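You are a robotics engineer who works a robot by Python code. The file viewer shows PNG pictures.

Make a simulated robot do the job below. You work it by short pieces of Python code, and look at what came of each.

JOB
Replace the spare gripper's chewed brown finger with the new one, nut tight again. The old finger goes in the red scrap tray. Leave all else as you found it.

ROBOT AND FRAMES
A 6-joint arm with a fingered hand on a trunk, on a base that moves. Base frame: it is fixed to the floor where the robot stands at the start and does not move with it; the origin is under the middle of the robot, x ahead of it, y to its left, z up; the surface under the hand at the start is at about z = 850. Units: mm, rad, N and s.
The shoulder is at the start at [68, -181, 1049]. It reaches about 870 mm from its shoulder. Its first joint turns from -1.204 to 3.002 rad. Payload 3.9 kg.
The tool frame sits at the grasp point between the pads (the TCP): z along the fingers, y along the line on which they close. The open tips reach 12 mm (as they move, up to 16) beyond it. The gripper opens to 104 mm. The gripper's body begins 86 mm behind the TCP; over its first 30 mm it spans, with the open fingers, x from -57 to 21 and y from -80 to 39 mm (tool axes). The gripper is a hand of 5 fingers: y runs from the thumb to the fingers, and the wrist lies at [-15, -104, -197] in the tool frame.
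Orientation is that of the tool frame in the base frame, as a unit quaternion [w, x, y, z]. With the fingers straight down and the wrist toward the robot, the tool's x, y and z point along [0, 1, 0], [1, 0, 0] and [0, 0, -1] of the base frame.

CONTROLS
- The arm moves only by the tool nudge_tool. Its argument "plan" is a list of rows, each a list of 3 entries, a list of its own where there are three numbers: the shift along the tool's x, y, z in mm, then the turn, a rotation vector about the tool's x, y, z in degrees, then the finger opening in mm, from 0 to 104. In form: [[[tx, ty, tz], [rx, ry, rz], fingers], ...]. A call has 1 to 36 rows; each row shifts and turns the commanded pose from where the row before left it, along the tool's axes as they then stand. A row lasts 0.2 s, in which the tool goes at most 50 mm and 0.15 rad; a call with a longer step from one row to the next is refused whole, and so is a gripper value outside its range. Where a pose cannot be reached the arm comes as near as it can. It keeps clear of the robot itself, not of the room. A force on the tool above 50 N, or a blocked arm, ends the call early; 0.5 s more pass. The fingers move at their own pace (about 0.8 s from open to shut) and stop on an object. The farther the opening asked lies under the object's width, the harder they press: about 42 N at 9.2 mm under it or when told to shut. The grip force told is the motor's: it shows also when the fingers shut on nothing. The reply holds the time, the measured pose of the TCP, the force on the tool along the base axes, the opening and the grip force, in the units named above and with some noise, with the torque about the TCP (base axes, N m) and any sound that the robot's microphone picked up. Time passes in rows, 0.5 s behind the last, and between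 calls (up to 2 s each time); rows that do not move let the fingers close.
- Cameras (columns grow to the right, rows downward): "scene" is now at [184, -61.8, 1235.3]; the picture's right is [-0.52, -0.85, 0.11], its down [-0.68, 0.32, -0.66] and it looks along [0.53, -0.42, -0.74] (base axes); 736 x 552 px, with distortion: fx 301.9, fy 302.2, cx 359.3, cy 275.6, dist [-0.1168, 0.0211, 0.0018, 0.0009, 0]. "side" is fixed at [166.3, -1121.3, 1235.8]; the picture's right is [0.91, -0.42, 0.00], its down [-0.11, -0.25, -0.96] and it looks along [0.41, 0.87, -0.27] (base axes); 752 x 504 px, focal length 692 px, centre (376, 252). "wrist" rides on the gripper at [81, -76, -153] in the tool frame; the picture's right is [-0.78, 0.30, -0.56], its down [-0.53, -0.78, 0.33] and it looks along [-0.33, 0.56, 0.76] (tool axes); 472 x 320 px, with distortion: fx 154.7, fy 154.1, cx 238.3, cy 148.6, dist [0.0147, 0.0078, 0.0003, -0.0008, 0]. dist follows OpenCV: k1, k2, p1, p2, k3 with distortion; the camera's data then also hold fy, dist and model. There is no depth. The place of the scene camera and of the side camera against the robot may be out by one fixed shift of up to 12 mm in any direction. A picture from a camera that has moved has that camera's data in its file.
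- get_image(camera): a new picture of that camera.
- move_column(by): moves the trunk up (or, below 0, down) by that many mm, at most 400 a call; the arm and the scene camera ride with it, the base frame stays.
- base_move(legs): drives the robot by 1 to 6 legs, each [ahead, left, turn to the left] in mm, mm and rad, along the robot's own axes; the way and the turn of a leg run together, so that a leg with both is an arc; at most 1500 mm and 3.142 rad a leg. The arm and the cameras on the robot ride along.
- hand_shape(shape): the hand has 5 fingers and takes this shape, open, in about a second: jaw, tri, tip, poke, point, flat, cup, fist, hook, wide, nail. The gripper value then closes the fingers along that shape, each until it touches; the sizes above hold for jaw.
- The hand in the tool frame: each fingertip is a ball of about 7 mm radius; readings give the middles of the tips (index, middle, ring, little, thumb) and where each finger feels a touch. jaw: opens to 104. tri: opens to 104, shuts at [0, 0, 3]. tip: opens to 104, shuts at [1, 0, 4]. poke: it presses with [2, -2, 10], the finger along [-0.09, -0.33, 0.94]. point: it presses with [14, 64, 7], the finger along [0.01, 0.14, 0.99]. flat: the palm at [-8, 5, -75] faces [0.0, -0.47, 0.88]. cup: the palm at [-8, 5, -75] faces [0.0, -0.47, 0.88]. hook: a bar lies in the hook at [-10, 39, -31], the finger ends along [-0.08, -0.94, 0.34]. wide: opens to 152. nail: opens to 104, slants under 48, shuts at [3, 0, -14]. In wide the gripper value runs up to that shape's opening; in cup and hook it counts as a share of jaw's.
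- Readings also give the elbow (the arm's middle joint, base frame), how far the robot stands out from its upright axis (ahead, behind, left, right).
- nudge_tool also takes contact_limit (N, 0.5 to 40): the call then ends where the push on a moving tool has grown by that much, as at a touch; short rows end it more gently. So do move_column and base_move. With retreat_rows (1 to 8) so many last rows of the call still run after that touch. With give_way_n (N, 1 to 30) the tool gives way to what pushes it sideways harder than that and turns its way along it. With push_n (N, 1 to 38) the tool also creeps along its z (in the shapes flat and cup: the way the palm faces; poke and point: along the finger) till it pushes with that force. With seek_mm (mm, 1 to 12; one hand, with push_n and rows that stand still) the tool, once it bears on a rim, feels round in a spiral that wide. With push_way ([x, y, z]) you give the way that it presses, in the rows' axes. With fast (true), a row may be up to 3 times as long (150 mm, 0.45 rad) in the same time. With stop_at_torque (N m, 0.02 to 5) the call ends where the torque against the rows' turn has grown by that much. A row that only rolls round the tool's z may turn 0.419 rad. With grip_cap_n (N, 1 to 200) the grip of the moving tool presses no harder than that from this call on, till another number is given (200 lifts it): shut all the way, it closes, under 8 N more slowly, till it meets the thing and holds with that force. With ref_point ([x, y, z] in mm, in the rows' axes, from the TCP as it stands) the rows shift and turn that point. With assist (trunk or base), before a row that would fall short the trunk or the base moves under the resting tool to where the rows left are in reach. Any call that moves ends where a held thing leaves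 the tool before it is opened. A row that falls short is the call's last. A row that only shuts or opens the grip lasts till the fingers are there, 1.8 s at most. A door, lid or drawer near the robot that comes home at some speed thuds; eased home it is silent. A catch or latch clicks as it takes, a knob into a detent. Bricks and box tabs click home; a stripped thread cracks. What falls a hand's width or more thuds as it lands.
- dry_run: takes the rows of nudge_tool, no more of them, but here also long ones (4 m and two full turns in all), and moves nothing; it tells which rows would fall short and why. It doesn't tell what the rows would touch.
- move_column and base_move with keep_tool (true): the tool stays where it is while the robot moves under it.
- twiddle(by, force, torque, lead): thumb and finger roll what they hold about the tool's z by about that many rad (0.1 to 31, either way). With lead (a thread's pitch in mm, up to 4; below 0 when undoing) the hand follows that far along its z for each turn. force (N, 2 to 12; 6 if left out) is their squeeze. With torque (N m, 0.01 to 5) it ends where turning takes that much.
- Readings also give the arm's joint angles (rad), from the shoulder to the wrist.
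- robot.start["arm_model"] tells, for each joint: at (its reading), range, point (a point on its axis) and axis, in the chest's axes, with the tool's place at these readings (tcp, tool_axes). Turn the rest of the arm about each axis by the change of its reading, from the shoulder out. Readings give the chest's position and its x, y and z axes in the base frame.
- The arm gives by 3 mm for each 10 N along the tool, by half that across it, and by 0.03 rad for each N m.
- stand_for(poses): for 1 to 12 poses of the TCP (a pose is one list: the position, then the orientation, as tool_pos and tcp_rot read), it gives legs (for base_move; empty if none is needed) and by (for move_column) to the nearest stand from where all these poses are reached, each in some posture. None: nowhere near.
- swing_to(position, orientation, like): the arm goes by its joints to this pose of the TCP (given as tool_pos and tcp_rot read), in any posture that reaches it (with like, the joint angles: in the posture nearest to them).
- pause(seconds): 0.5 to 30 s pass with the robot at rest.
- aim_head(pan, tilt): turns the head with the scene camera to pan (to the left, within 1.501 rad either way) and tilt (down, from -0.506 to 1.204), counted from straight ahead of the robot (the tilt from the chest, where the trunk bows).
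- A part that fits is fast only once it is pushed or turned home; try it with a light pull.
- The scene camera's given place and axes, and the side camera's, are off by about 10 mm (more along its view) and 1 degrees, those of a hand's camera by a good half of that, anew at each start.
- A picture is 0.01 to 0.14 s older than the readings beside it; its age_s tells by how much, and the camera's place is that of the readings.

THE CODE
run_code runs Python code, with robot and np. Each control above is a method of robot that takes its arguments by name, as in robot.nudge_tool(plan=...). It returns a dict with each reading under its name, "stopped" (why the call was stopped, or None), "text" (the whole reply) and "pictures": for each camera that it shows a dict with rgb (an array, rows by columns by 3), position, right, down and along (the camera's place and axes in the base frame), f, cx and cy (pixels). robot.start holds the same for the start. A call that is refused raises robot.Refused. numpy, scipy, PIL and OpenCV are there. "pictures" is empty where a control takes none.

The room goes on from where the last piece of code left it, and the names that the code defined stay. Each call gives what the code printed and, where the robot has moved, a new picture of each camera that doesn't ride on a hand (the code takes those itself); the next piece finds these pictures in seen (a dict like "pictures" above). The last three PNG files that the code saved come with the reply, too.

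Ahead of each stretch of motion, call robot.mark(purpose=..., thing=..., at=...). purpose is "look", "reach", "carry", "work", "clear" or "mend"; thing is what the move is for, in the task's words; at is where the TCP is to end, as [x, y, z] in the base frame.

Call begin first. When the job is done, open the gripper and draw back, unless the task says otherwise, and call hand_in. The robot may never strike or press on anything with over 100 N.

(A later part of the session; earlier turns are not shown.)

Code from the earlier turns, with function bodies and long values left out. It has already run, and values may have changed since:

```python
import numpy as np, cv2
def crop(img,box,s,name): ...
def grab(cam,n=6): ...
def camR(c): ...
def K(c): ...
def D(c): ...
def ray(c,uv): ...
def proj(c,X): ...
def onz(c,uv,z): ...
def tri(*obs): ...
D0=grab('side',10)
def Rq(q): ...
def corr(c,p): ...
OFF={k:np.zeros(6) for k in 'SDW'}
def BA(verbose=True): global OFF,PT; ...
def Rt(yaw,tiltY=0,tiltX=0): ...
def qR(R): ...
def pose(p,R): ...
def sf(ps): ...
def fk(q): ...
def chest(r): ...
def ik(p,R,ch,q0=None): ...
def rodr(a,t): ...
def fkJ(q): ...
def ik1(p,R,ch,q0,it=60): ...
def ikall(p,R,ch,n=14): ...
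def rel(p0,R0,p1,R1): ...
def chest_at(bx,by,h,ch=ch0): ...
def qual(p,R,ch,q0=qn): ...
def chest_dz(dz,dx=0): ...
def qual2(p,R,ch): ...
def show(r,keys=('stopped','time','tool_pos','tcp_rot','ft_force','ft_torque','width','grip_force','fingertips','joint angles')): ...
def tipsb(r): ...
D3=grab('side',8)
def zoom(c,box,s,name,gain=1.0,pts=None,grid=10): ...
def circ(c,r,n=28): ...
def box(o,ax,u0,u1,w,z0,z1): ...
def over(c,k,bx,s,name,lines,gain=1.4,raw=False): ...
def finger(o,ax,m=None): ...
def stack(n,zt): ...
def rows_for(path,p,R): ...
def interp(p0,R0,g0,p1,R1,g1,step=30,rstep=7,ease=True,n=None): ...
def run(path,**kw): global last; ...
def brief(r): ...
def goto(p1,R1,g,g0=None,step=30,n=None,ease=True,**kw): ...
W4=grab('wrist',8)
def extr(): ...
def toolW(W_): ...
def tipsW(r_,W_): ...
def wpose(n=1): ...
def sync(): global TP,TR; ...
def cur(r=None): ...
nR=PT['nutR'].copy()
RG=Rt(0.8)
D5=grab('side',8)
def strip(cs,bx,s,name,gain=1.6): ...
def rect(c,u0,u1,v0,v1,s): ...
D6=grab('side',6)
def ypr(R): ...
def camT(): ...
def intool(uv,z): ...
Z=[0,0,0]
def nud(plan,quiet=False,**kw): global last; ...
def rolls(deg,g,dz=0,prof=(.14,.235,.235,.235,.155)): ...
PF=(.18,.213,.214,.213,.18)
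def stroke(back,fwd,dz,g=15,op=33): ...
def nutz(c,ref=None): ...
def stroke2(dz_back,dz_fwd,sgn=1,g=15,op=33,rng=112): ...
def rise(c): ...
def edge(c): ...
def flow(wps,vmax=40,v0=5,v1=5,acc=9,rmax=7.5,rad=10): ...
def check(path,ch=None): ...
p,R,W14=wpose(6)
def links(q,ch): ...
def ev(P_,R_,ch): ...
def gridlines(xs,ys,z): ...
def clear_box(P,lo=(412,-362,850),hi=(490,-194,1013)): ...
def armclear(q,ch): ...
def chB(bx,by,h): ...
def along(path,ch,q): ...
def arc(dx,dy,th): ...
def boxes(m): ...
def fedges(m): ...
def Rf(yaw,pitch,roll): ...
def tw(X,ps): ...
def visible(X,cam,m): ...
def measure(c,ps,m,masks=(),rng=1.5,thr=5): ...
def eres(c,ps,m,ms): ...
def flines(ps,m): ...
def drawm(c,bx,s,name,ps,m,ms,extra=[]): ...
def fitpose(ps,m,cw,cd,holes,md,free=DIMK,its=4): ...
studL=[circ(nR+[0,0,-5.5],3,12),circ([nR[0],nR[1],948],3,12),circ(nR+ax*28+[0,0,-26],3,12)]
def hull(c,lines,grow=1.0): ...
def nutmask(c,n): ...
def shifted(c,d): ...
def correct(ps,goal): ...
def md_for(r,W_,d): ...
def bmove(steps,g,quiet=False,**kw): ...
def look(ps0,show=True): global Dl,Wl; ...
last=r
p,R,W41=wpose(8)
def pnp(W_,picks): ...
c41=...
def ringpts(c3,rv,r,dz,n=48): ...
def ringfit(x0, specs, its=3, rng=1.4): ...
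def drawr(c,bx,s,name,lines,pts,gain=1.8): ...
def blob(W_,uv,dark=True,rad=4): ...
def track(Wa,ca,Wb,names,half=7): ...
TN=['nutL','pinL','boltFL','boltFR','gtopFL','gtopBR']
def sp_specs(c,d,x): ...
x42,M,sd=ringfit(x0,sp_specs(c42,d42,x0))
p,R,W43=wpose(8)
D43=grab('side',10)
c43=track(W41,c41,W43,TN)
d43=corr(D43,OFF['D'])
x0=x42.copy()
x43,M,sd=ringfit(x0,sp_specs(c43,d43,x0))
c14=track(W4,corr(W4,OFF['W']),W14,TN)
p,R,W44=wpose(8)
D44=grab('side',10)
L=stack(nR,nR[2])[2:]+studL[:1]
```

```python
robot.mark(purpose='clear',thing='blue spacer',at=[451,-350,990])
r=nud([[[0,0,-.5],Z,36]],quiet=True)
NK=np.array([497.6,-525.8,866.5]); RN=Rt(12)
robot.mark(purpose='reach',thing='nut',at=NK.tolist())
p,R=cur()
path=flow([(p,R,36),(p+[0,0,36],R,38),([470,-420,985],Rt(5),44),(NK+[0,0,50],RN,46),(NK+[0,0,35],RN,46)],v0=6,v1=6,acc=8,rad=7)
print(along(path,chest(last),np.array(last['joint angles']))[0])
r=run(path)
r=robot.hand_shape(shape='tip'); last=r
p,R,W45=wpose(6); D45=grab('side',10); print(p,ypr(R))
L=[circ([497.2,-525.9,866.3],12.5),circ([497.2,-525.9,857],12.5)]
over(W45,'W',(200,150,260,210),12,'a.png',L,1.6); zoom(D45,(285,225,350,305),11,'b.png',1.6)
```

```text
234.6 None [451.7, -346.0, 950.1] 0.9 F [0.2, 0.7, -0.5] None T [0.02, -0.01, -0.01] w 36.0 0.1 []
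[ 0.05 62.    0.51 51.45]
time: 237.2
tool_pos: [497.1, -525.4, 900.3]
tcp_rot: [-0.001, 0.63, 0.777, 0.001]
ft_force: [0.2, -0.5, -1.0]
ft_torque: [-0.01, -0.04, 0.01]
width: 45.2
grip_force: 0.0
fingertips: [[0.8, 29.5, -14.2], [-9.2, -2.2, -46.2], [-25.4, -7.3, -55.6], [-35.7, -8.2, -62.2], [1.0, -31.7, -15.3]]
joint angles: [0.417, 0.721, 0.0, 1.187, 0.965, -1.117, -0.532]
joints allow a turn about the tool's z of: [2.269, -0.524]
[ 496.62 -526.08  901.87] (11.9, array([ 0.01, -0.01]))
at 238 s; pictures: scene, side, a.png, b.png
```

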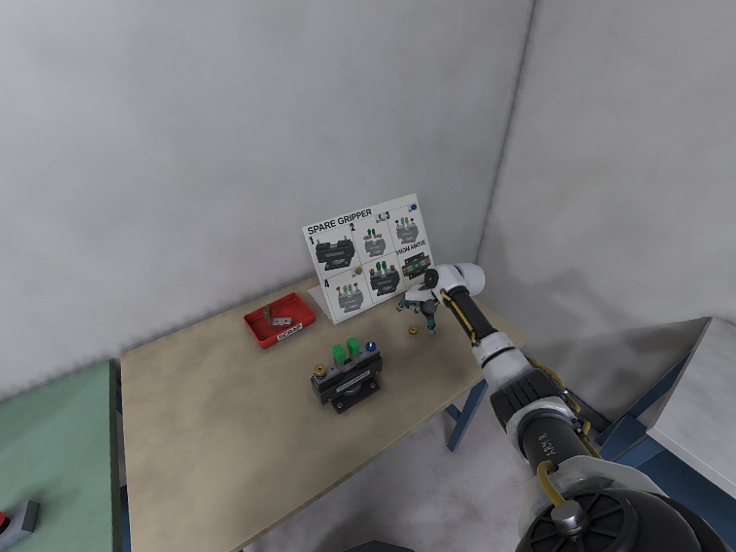

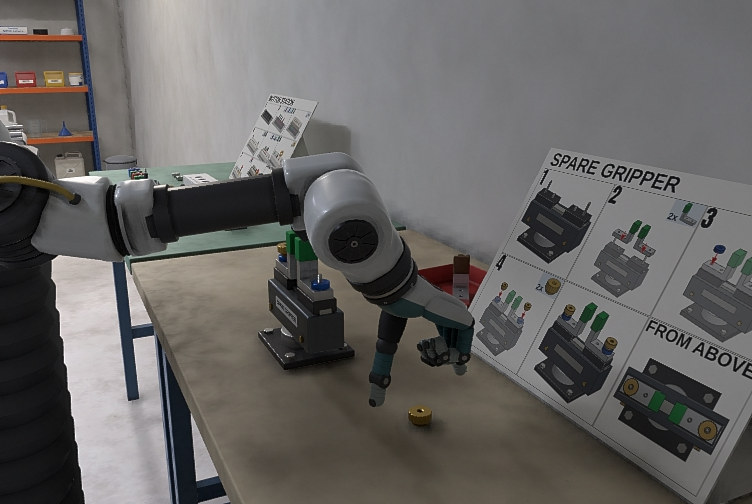

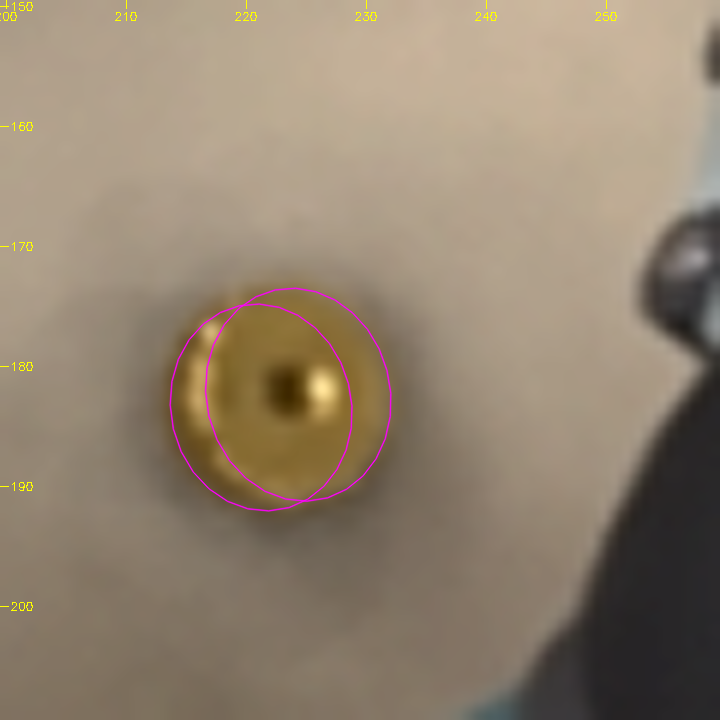

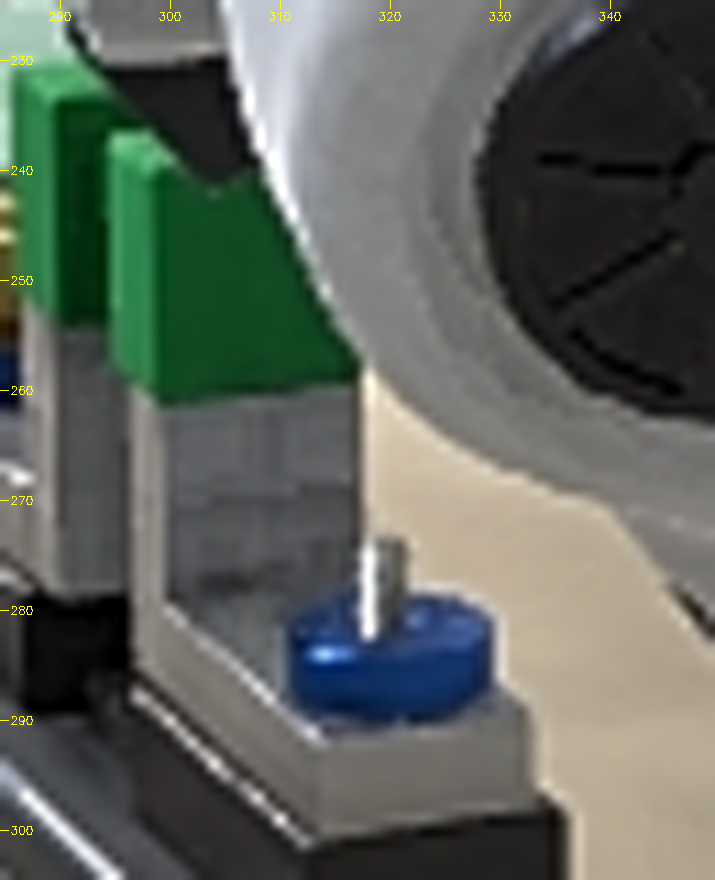

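```python
tg=np.array([497.2,-525.9,865.4])+RN@[-.4,.7,0]
r=goto(tg,RN,34,g0=50,n=6); p,R,W46=wpose(6); D46=grab('side',8); print(p,ypr(R),tipsW(r,W46)[[0,4]])
L=[circ([497.2,-525.9,866.3],12.5),circ([497.2,-525.9,857],12.5)]+[circ(t,1,6) for t in tipsW(r,W46)]
over(W46,'W',(210,145,270,210),12,'a.png',L,1.6); over(D46,'D',(385,375,455,435),13,'b.png',L,1.6)
```

```text
time: 240.2
tool_pos: [497.9, -527.4, 864.2]
tcp_rot: [-0.001, 0.63, 0.777, 0.001]
ft_force: [-0.6, 0.0, 0.1]
ft_torque: [0.0, 0.02, -0.06]
width: 34.8
grip_force: 0.1
fingertips: [[0.1, 23.1, 3.8], [-8.8, -3.5, -47.2], [-25.4, -7.3, -55.6], [-35.7, -8.2, -62.2], [-0.3, -24.3, 2.3]]
joint angles: [0.45, 0.67, 0.0, 1.058, 0.955, -1.054, -0.627]
joints allow a turn about the tool's z of: [2.094, -0.349]
[ 498.37 -527.87  865.93] (11.8, array([-0.04,  0.05])) [[ 520.95 -523.02  862.12]
 [ 474.65 -533.14  863.64]]
at 240 s; pictures: scene, side, a.png, b.png
```

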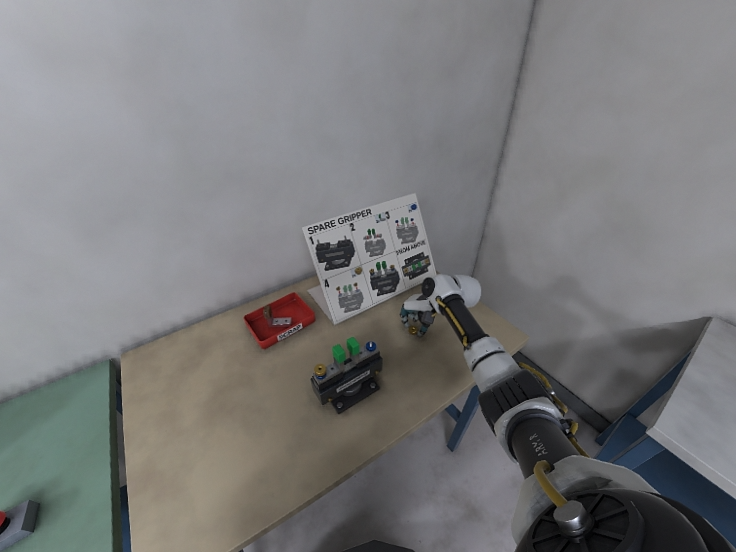

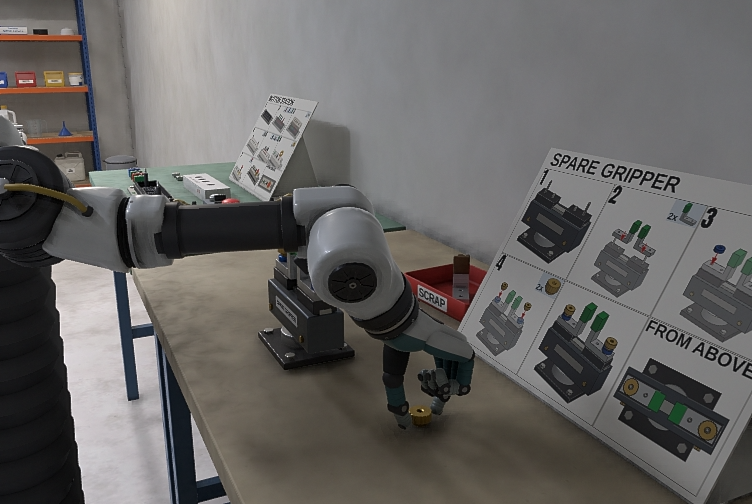

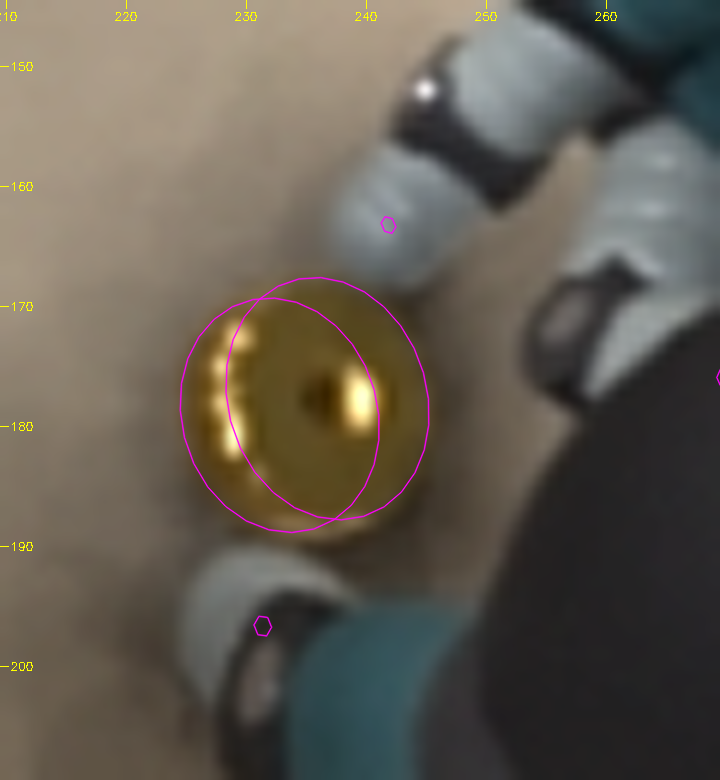

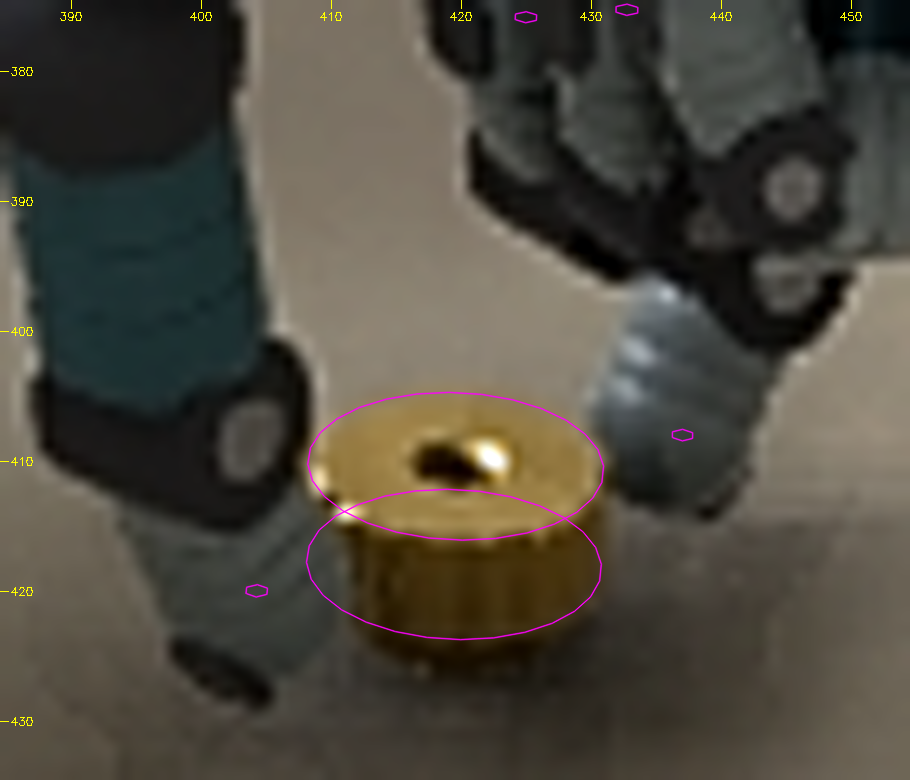

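```python
r=nud([[[1.5,0,.3],Z,30],[Z,Z,15],[Z,Z,15]],grip_cap_n=10); p,R,W47=wpose(6); D47=grab('side',8)
print(p)
ok=r['width']>18 and r['grip_force']>4
if ok:
    tgt=np.array([nR[0],nR[1],995.])-RG@[.3,-.7,0]
    robot.mark(purpose='carry',thing='nut',at=[450.5,-344,986])
    path=flow([(p,R,15),(p+[0,0,50],R,15),([472,-415,1008],Rt(4),15),(tgt+[0,0,14],RG,15),(tgt,RG,15)],v0=5,v1=3,acc=7,vmax=34,rad=7)
    print(along(path,chest(last),np.array(last['joint angles']))[0])
    r=run(path)
p,R,W48=wpose(8); D48=grab('side',10); print(p,ypr(R))
c48=track(W41,c41,W48,TN); d48=corr(D48,OFF['D'])
L=[circ([nR[0],nR[1],995.5],12.5),circ([nR[0],nR[1],986],12.5),circ([nR[0],nR[1],980.5],8.5)]+studL[:1]
drawr(c48,(215,155,262,200),18,'a.png',L,[],1.6); drawr(d48,(298,245,342,292),19,'b.png',L,[],1.6); strip([W47,W48],(215,155,260,205),11,'c.png',1.6)
```

```text
time: 242.3
tool_pos: [497.5, -524.1, 864.0]
tcp_rot: [-0.001, 0.63, 0.777, 0.001]
ft_force: [0.9, -0.1, 0.6]
mean force: [-0.07, 0.04, -0.05]
ft_torque: [0.0, -0.01, 0.0]
width: 24.1
grip_force: 9.9
fingertips: [[1.1, 17.0, 2.9], [-7.8, -3.1, -58.8], [-25.1, -5.8, -64.3], [-37.2, -7.1, -70.1], [-0.2, -18.6, 1.9]]
touch: [[-0.8, 12.2, 3.0], -, -, -, [1.7, -13.2, 1.8]]
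joint angles: [0.438, 0.67, 0.0, 1.077, 0.953, -1.054, -0.614]
joints allow a turn about the tool's z of: [2.094, -0.349]
[ 497.48 -524.59  866.14]
[ 0.04 59.35  0.46 65.3 ]
time: 246.1
tool_pos: [450.2, -344.0, 992.2]
tcp_rot: [0.003, 0.702, 0.712, 0.0]
ft_force: [-0.1, -0.3, 0.0]
ft_torque: [0.03, -0.02, -0.03]
width: 24.1
grip_force: 9.8
fingertips: [[1.1, 17.0, 2.9], [-7.8, -3.1, -58.8], [-24.9, -4.2, -65.3], [-37.0, -6.6, -70.8], [-0.2, -18.6, 1.9]]
touch: [[-0.1, 13.0, 3.0], -, -, -, [1.1, -13.3, 2.0]]
joint angles: [0.154, 0.515, 0.0, 2.053, 0.461, -1.497, 0.201]
joints allow a turn about the tool's z of: [1.745, -1.571]
[ 450.49 -344.39  993.15] (0.8, array([ 0.21, -0.3 ]))
shift [0.18 0.21 0.35] [ 0.    0.02 -0.02] 0.19871876165612434
at 246 s; pictures: scene, side, a.png, b.png, c.png
```

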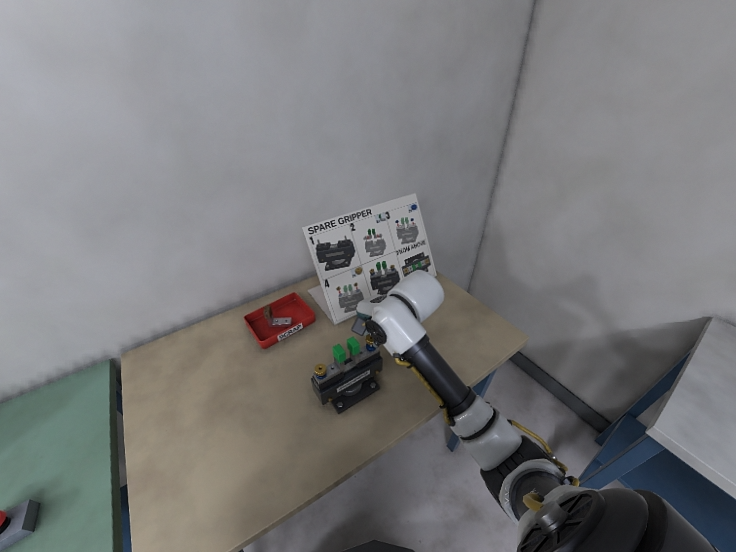

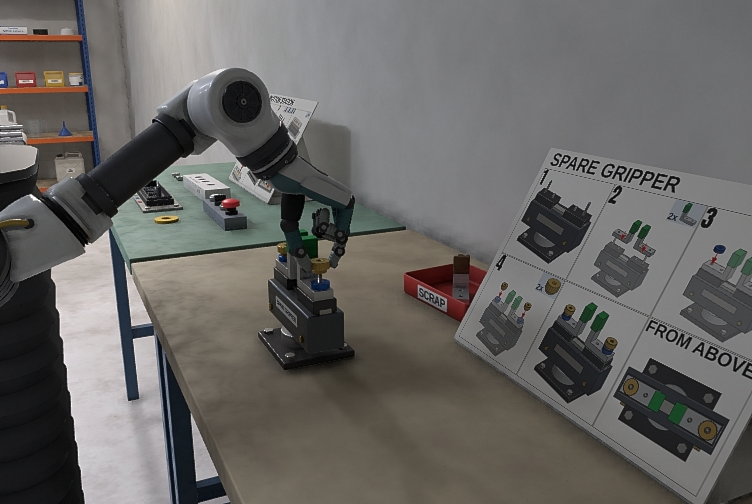

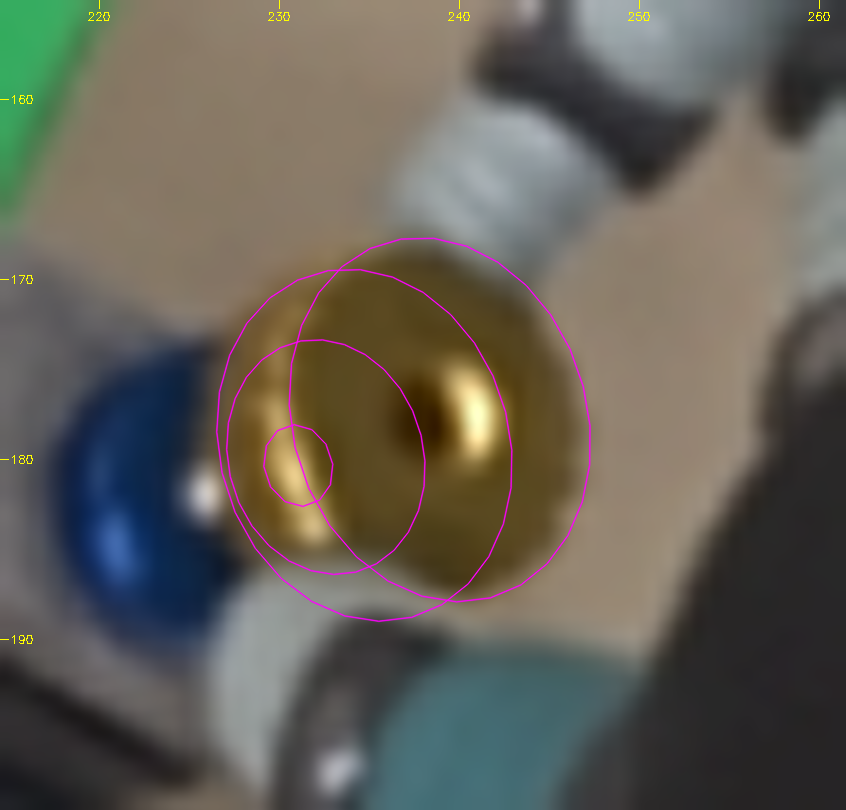

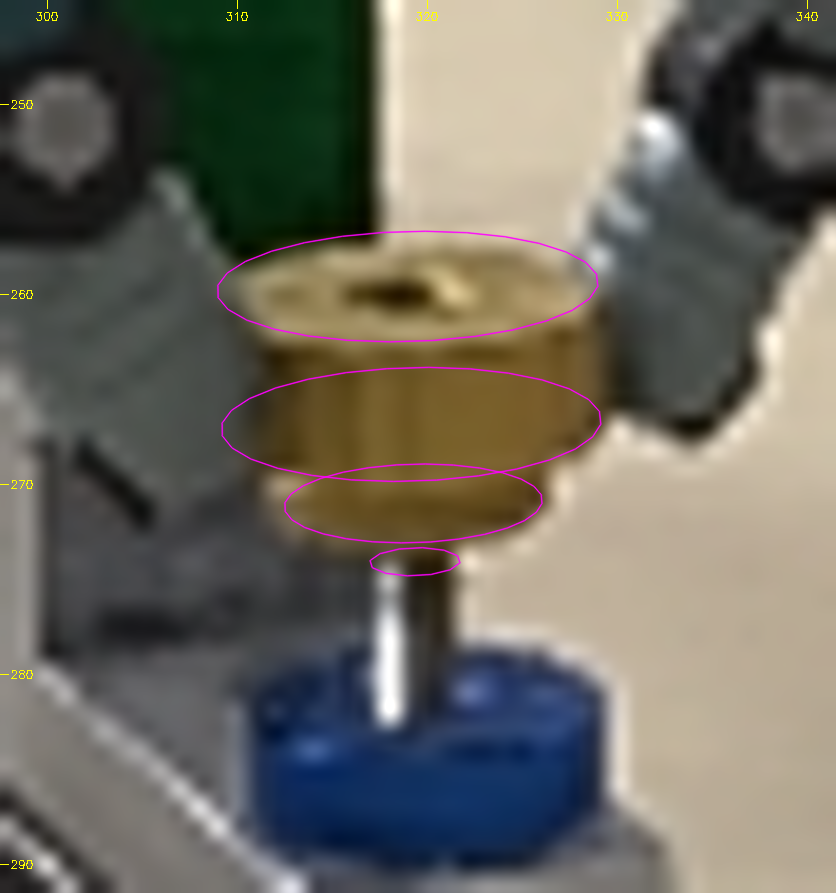

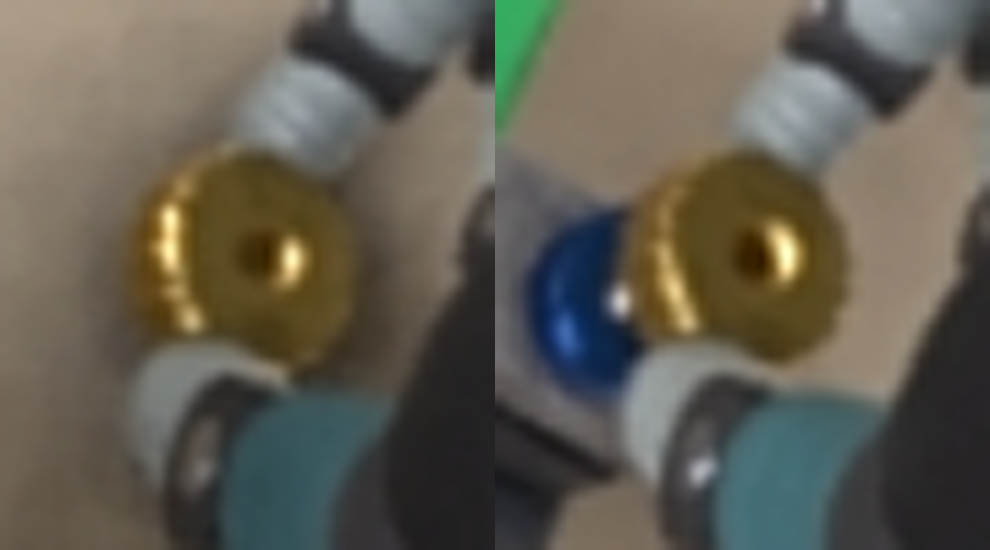

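```python
robot.mark(purpose='work',thing='nut',at=[450.5,-344,982])
r=bmove([[0,0,-1.5]]*9,15,contact_limit=2.5); p,R,W49=wpose(8); D49=grab('side',10); print(p,ypr(R))
c49=track(W41,c41,W49,TN); d49=corr(D49,OFF['D'])
def nutL_(zt): return [circ([nR[0],nR[1],zt],12.5),circ([nR[0],nR[1],zt-9.5],12.5),circ([nR[0],nR[1],zt-15],8.5)]
zt_=994.9+(c49['position'][2]-c48['position'][2]); print(zt_)
drawr(c49,(215,155,262,200),18,'a.png',nutL_(zt_),[],1.6); drawr(d49,(298,248,342,295),19,'b.png',nutL_(zt_),[],1.6)
```

```text
time: 248.3
tool_pos: [450.5, -344.6, 983.7]
tcp_rot: [0.003, 0.702, 0.712, 0.0]
ft_force: [0.8, 0.5, -0.2]
ft_torque: [-0.02, 0.0, -0.02]
width: 22.8
grip_force: 10.1
fingertips: [[1.1, 17.0, 2.9], [-7.8, -3.1, -58.8], [-24.9, -4.2, -65.3], [-37.0, -6.6, -70.8], [0.0, -17.9, 3.4]]
touch: [[-0.2, 13.4, 2.6], -, -, -, [1.0, -13.0, 2.7]]
joint angles: [0.145, 0.503, 0.0, 2.035, 0.45, -1.477, 0.188]
joints allow a turn about the tool's z of: [1.745, -1.571]
stopped in row 8: the force on the tool changed by as much as was asked; the commanded pose now lies on the row's line, as far along as the tool got
[ 451.56 -343.38  986.18] (0.8, array([ 0.19, -0.34]))
shift [-0.13 -1.04 -1.01] [0.   0.05 0.  ] 0.16034272219540924
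986.5327388562988
at 248 s; pictures: scene, side, a.png, b.png
```

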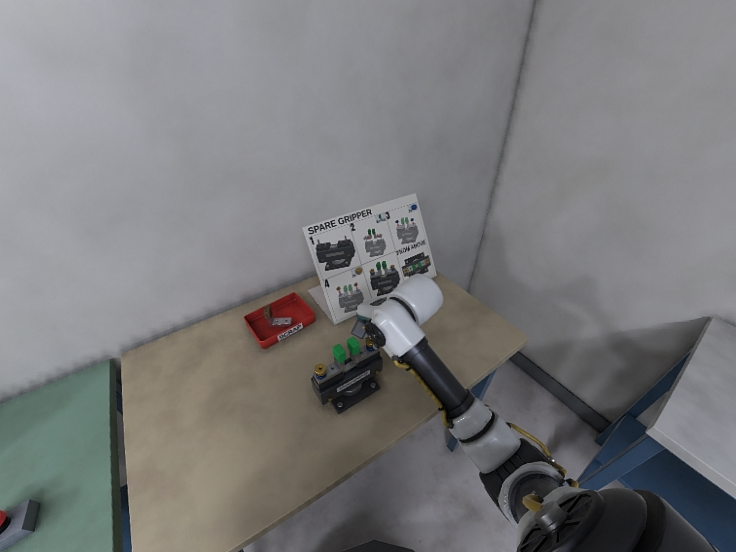

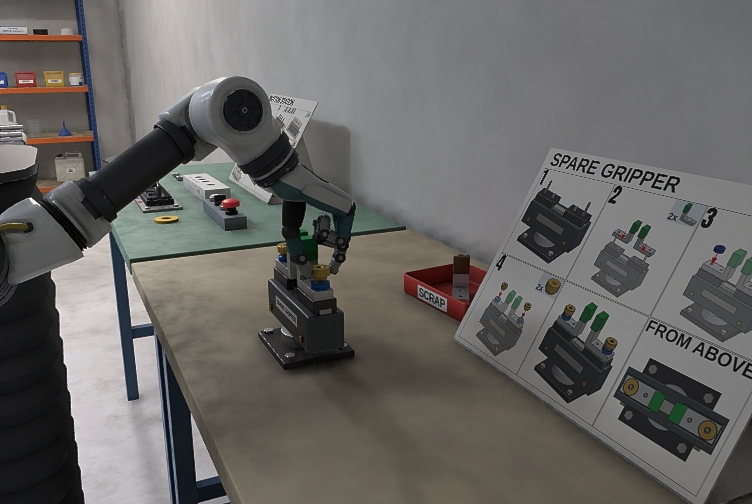

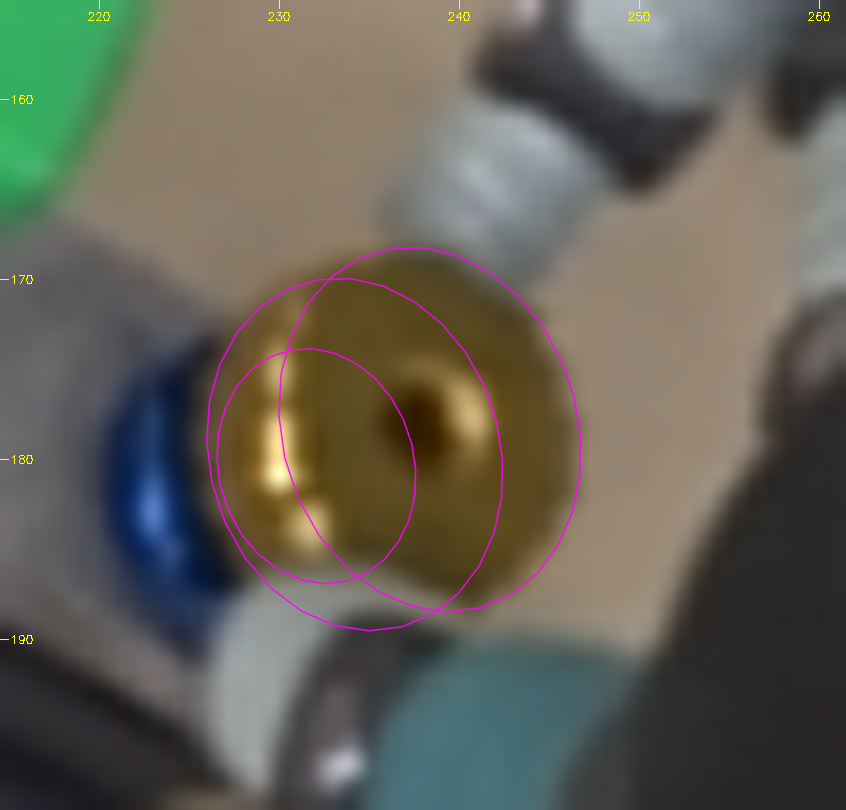

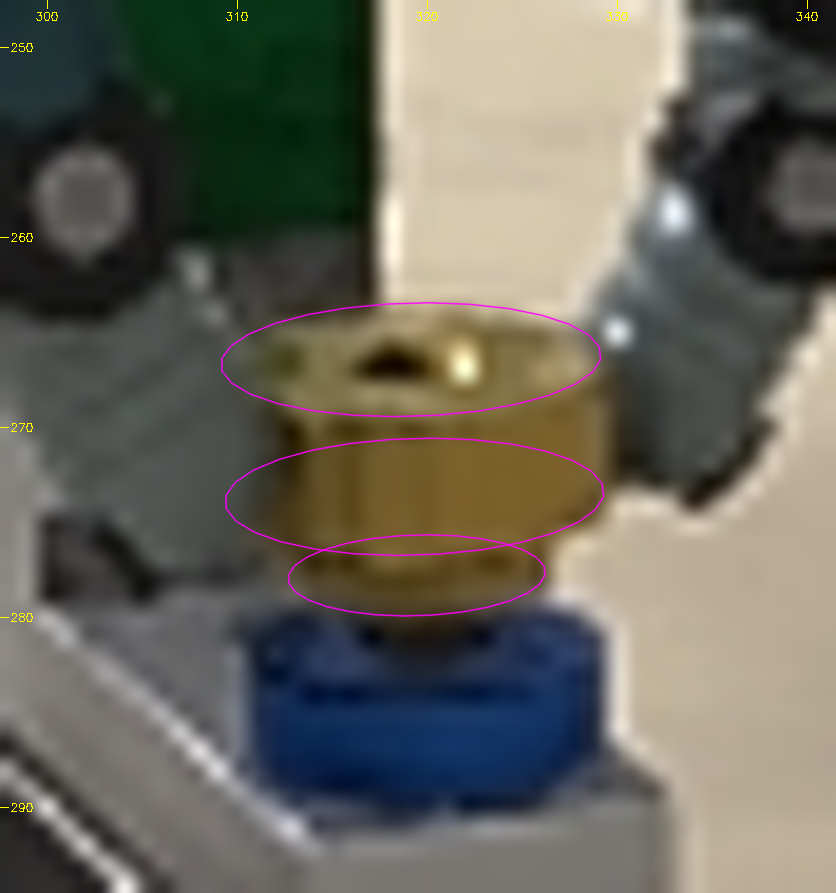

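```python
def edge2(c):
    a=c['rgb'].astype(float); g=a[262:284,327:330].mean((1,2)); return g
r=nud([[[0,-.5,1.0],Z,15]]+rolls(50.8,15,.15,(.25,.42,.33))+[[Z,Z,15]]+stroke2(-.8,1.1,sgn=-1)+stroke2(-.8,1.1,sgn=-1)+[[Z,Z,15]]*2,quiet=True); tin=50+224
p,R,W50=wpose(6); D50=grab('side',10); print(p,ypr(R),r['fingertips'][0],r['fingertips'][4],r.get('touch'))
strip([D3,D49,D50],(302,256,338,296),11,'a.png',1.8); strip([W49,W50],(215,155,260,205),11,'b.png',1.6)
```

```text
258.6 None [451.3, -344.2, 983.3] -49.9 F [1.0, -0.6, 1.0] [0.58, -0.18, 1.29] T [-0.02, -0.01, 0.02] w 20.6 9.5 []
[ 450.7  -343.5   983.24] (-49.9, array([ 0.2 , -0.28])) [0.6, 15.8, 3.9] [0.2, -19.0, 2.9] [[0.1, 12.2, 4.1], None, None, None, [0.8, -13.5, 2.8]]
at 259 s; pictures: scene, side, a.png, b.png
```

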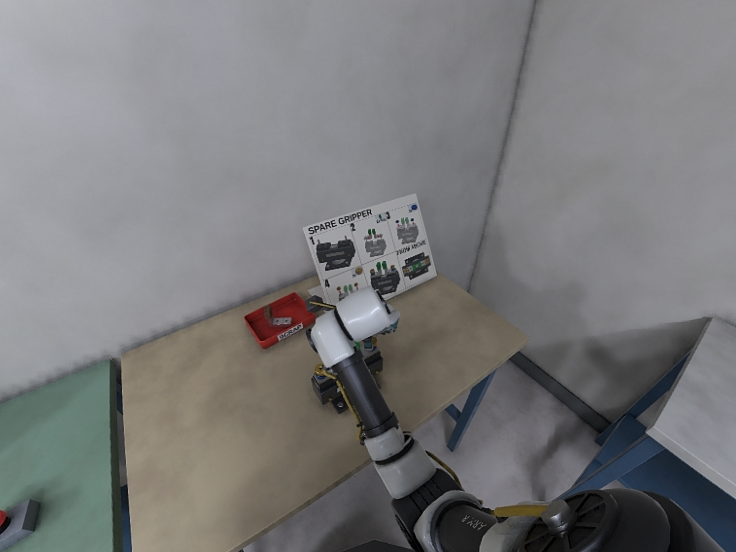

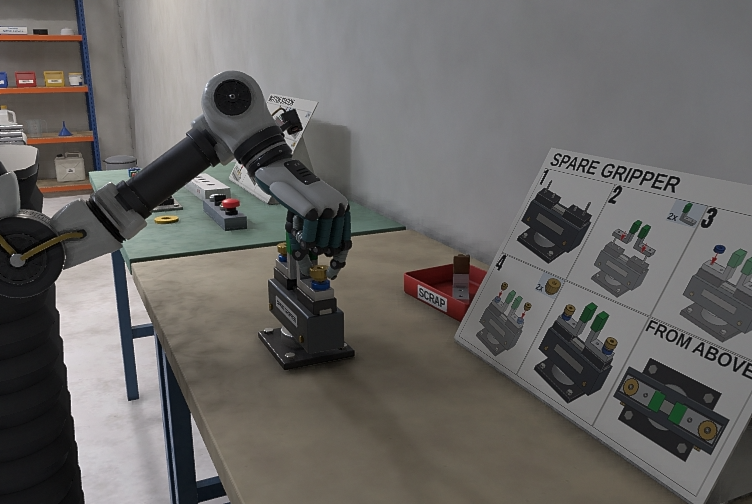

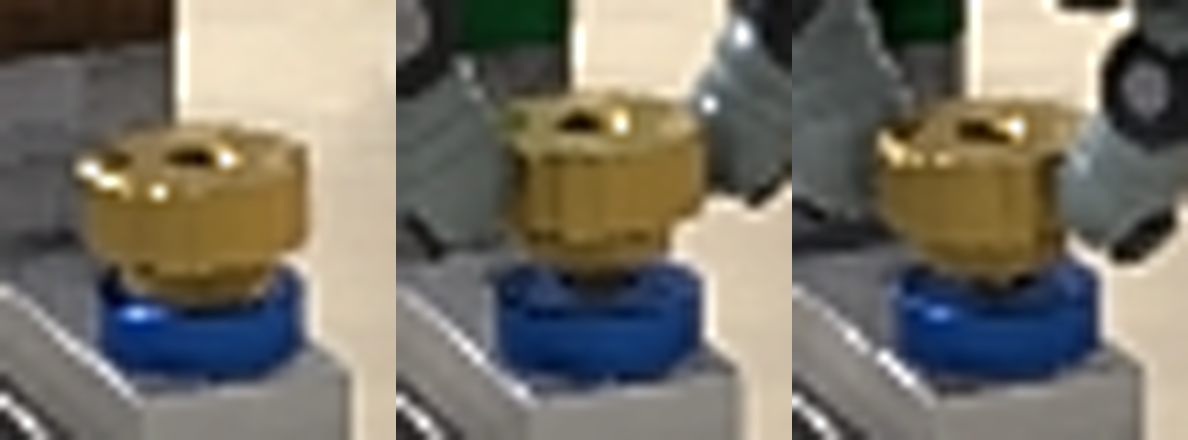

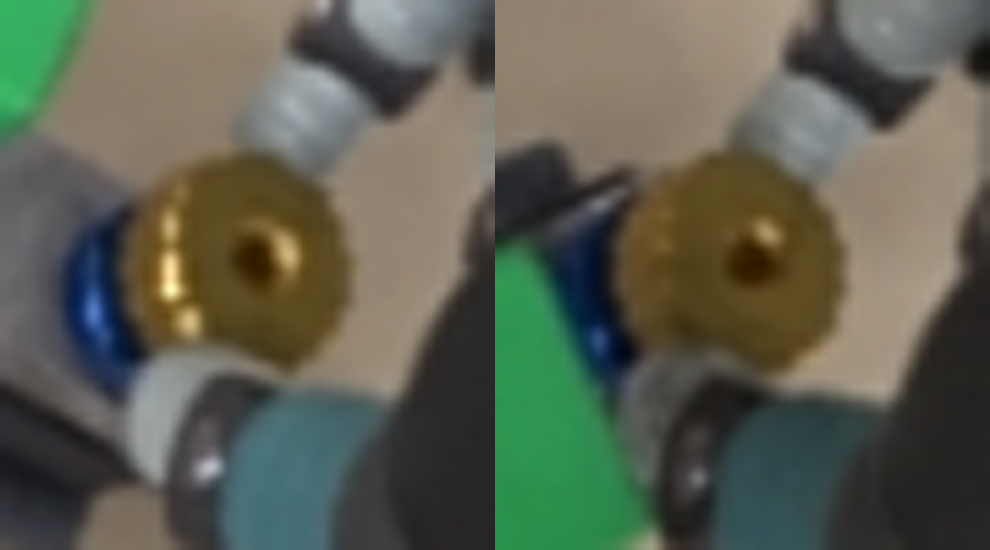

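```python
def holev(c):
    g=c['rgb'].astype(float).mean(2)[263:274,317:320].mean(1); j=int(np.argmin(g)); a,b,c_=g[j-1],g[j],g[j+1]; return 263+j+.5*(a-c_)/(a-2*b+c_)
h0=holev(D3); print([round((h0-holev(c))*1.33,2) for c in (D0,D5,D6,D49,D50)])
for i in range(4):
    r=nud(stroke2(-.3 if i==0 else 0,.31,sgn=-1)+stroke2(0,.31,sgn=-1)+[[Z,Z,15]]*2,quiet=True); tin+=224
    Dn=grab('side',8); up=(h0-holev(Dn))*1.33; print(tin,round(up,2))
    if r['stopped'] or abs(r['ft_torque'][2])>.09 or up<.9: break
p,R,W51=wpose(6); D51=Dn; print(p,ypr(R),r.get('touch'))
strip([D3,D50,D51],(302,256,338,296),11,'a.png',1.8); strip([W50,W51],(215,155,260,205),11,'b.png',1.6)
```

```text
[np.float64(-0.04), np.float64(0.28), np.float64(0.23), np.float64(4.12), np.float64(3.32)]
267.9 None [452.0, -343.6, 981.5] -50.1 F [-0.5, 1.6, 1.6] [-0.25, 1.53, 0.72] T [0.03, -0.01, 0.01] w 21.1 9.5 []
498 2.79
277.1 None [450.3, -343.8, 981.1] -49.8 F [0.9, -0.6, 0.1] [0.51, 0.21, -0.1] T [-0.01, -0.04, 0.02] w 20.3 4.2 []
722 2.17
286.1 None [451.5, -343.5, 979.9] -50.0 F [-1.3, -0.2, 1.4] [-0.6, 0.01, 1.1] T [0.02, 0.03, 0.04] w 22.2 9.7 []
946 1.51
295.2 None [450.9, -343.7, 978.1] -49.9 F [-0.1, 2.0, 1.3] [-0.68, 1.18, 0.67] T [0.04, 0.0, 0.04] w 21.3 9.8 []
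1170 0.84
[ 450.58 -342.97  979.42] (-49.9, array([ 0.04, -0.46])) [[1.4, 12.5, 4.2], None, None, None, [-1.7, -12.4, 3.0]]
at 295 s; pictures: scene, side, a.png, b.png
```

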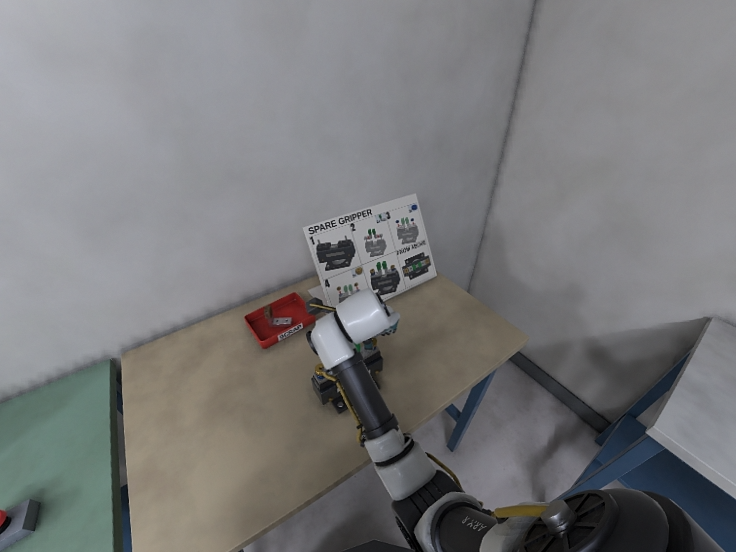

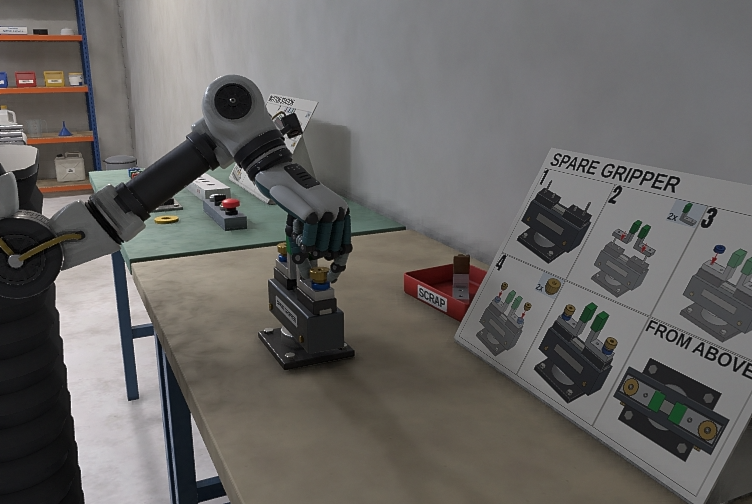

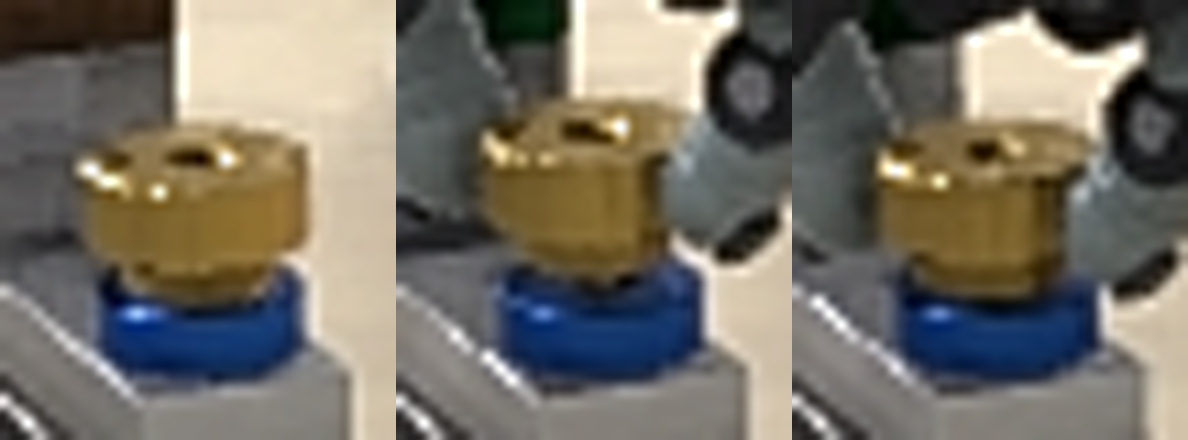

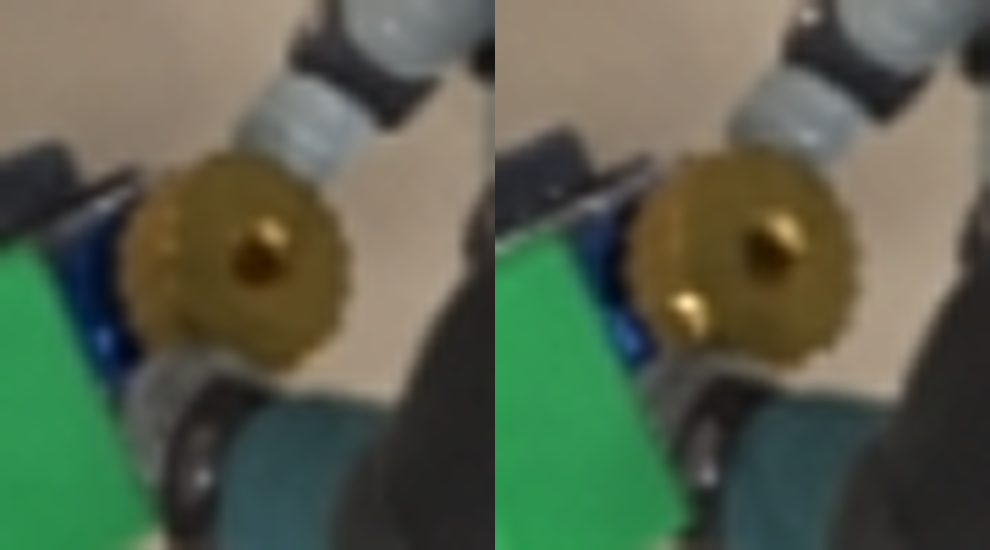

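```python
for i in range(4):
    pf=PF if i<2 else [.1]*10
    plan=[[Z,Z,33]]+rolls(-112,33,-1.6 if i==0 else 0,PF)+[[Z,Z,15]]+rolls(112,15,.25,pf)
    r=nud(plan,quiet=True,stop_at_torque=0.12)
    Dn=grab('side',8); up=(h0-holev(Dn))*1.33; print(round(up,2))
    if r['stopped'] or abs(r['ft_torque'][2])>.1: break
brief(r); p,R,W52=wpose(6); D52=Dn; print(p,ypr(R))
strip([D3,D51,D52],(302,256,338,296),11,'a.png',1.8); strip([W51,W52],(215,155,260,205),11,'b.png',1.6)
```

```text
299.9 None [452.0, -343.6, 980.2] -50.1 F [0.7, 2.4, 0.6] None T [0.0, -0.01, 0.05] w 20.7 10.1 []
0.53
304.7 None [451.9, -344.0, 979.7] -50.1 F [0.1, 0.7, -0.4] None T [0.0, 0.04, 0.01] w 22.5 4.7 []
0.37
310.1 None [450.8, -343.7, 979.0] -50.2 F [-0.5, 0.9, -0.3] None T [0.03, -0.02, 0.02] w 21.7 9.6 []
0.03
315.7 None [450.4, -345.0, 979.7] -49.9 F [-1.2, -1.9, 0.2] None T [-0.02, 0.0, 0.11] w 22.3 10.4 []
-0.0
time: 315.7
tool_pos: [450.4, -345.0, 979.7]
tcp_rot: [0.004, 0.939, 0.343, 0.002]
ft_force: [-1.2, -1.9, 0.2]
ft_torque: [-0.02, 0.0, 0.11]
width: 22.3
grip_force: 10.4
fingertips: [[0.9, 16.0, 3.7], [-8.3, -1.8, -58.4], [-26.1, -3.8, -65.0], [-36.9, -5.0, -70.0], [-2.2, -18.6, 1.3]]
touch: [[1.2, 12.4, 2.5], -, -, -, [-2.1, -13.2, 1.8]]
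joint angles: [0.265, 0.101, 0.0, 1.881, -0.379, -1.676, 0.716]
joints allow a turn about the tool's z of: [0.873, -2.443]
[ 450.24 -343.81  979.79] (-49.8, array([ 0.36, -0.27]))
at 316 s; pictures: scene, side, a.png, b.png
```

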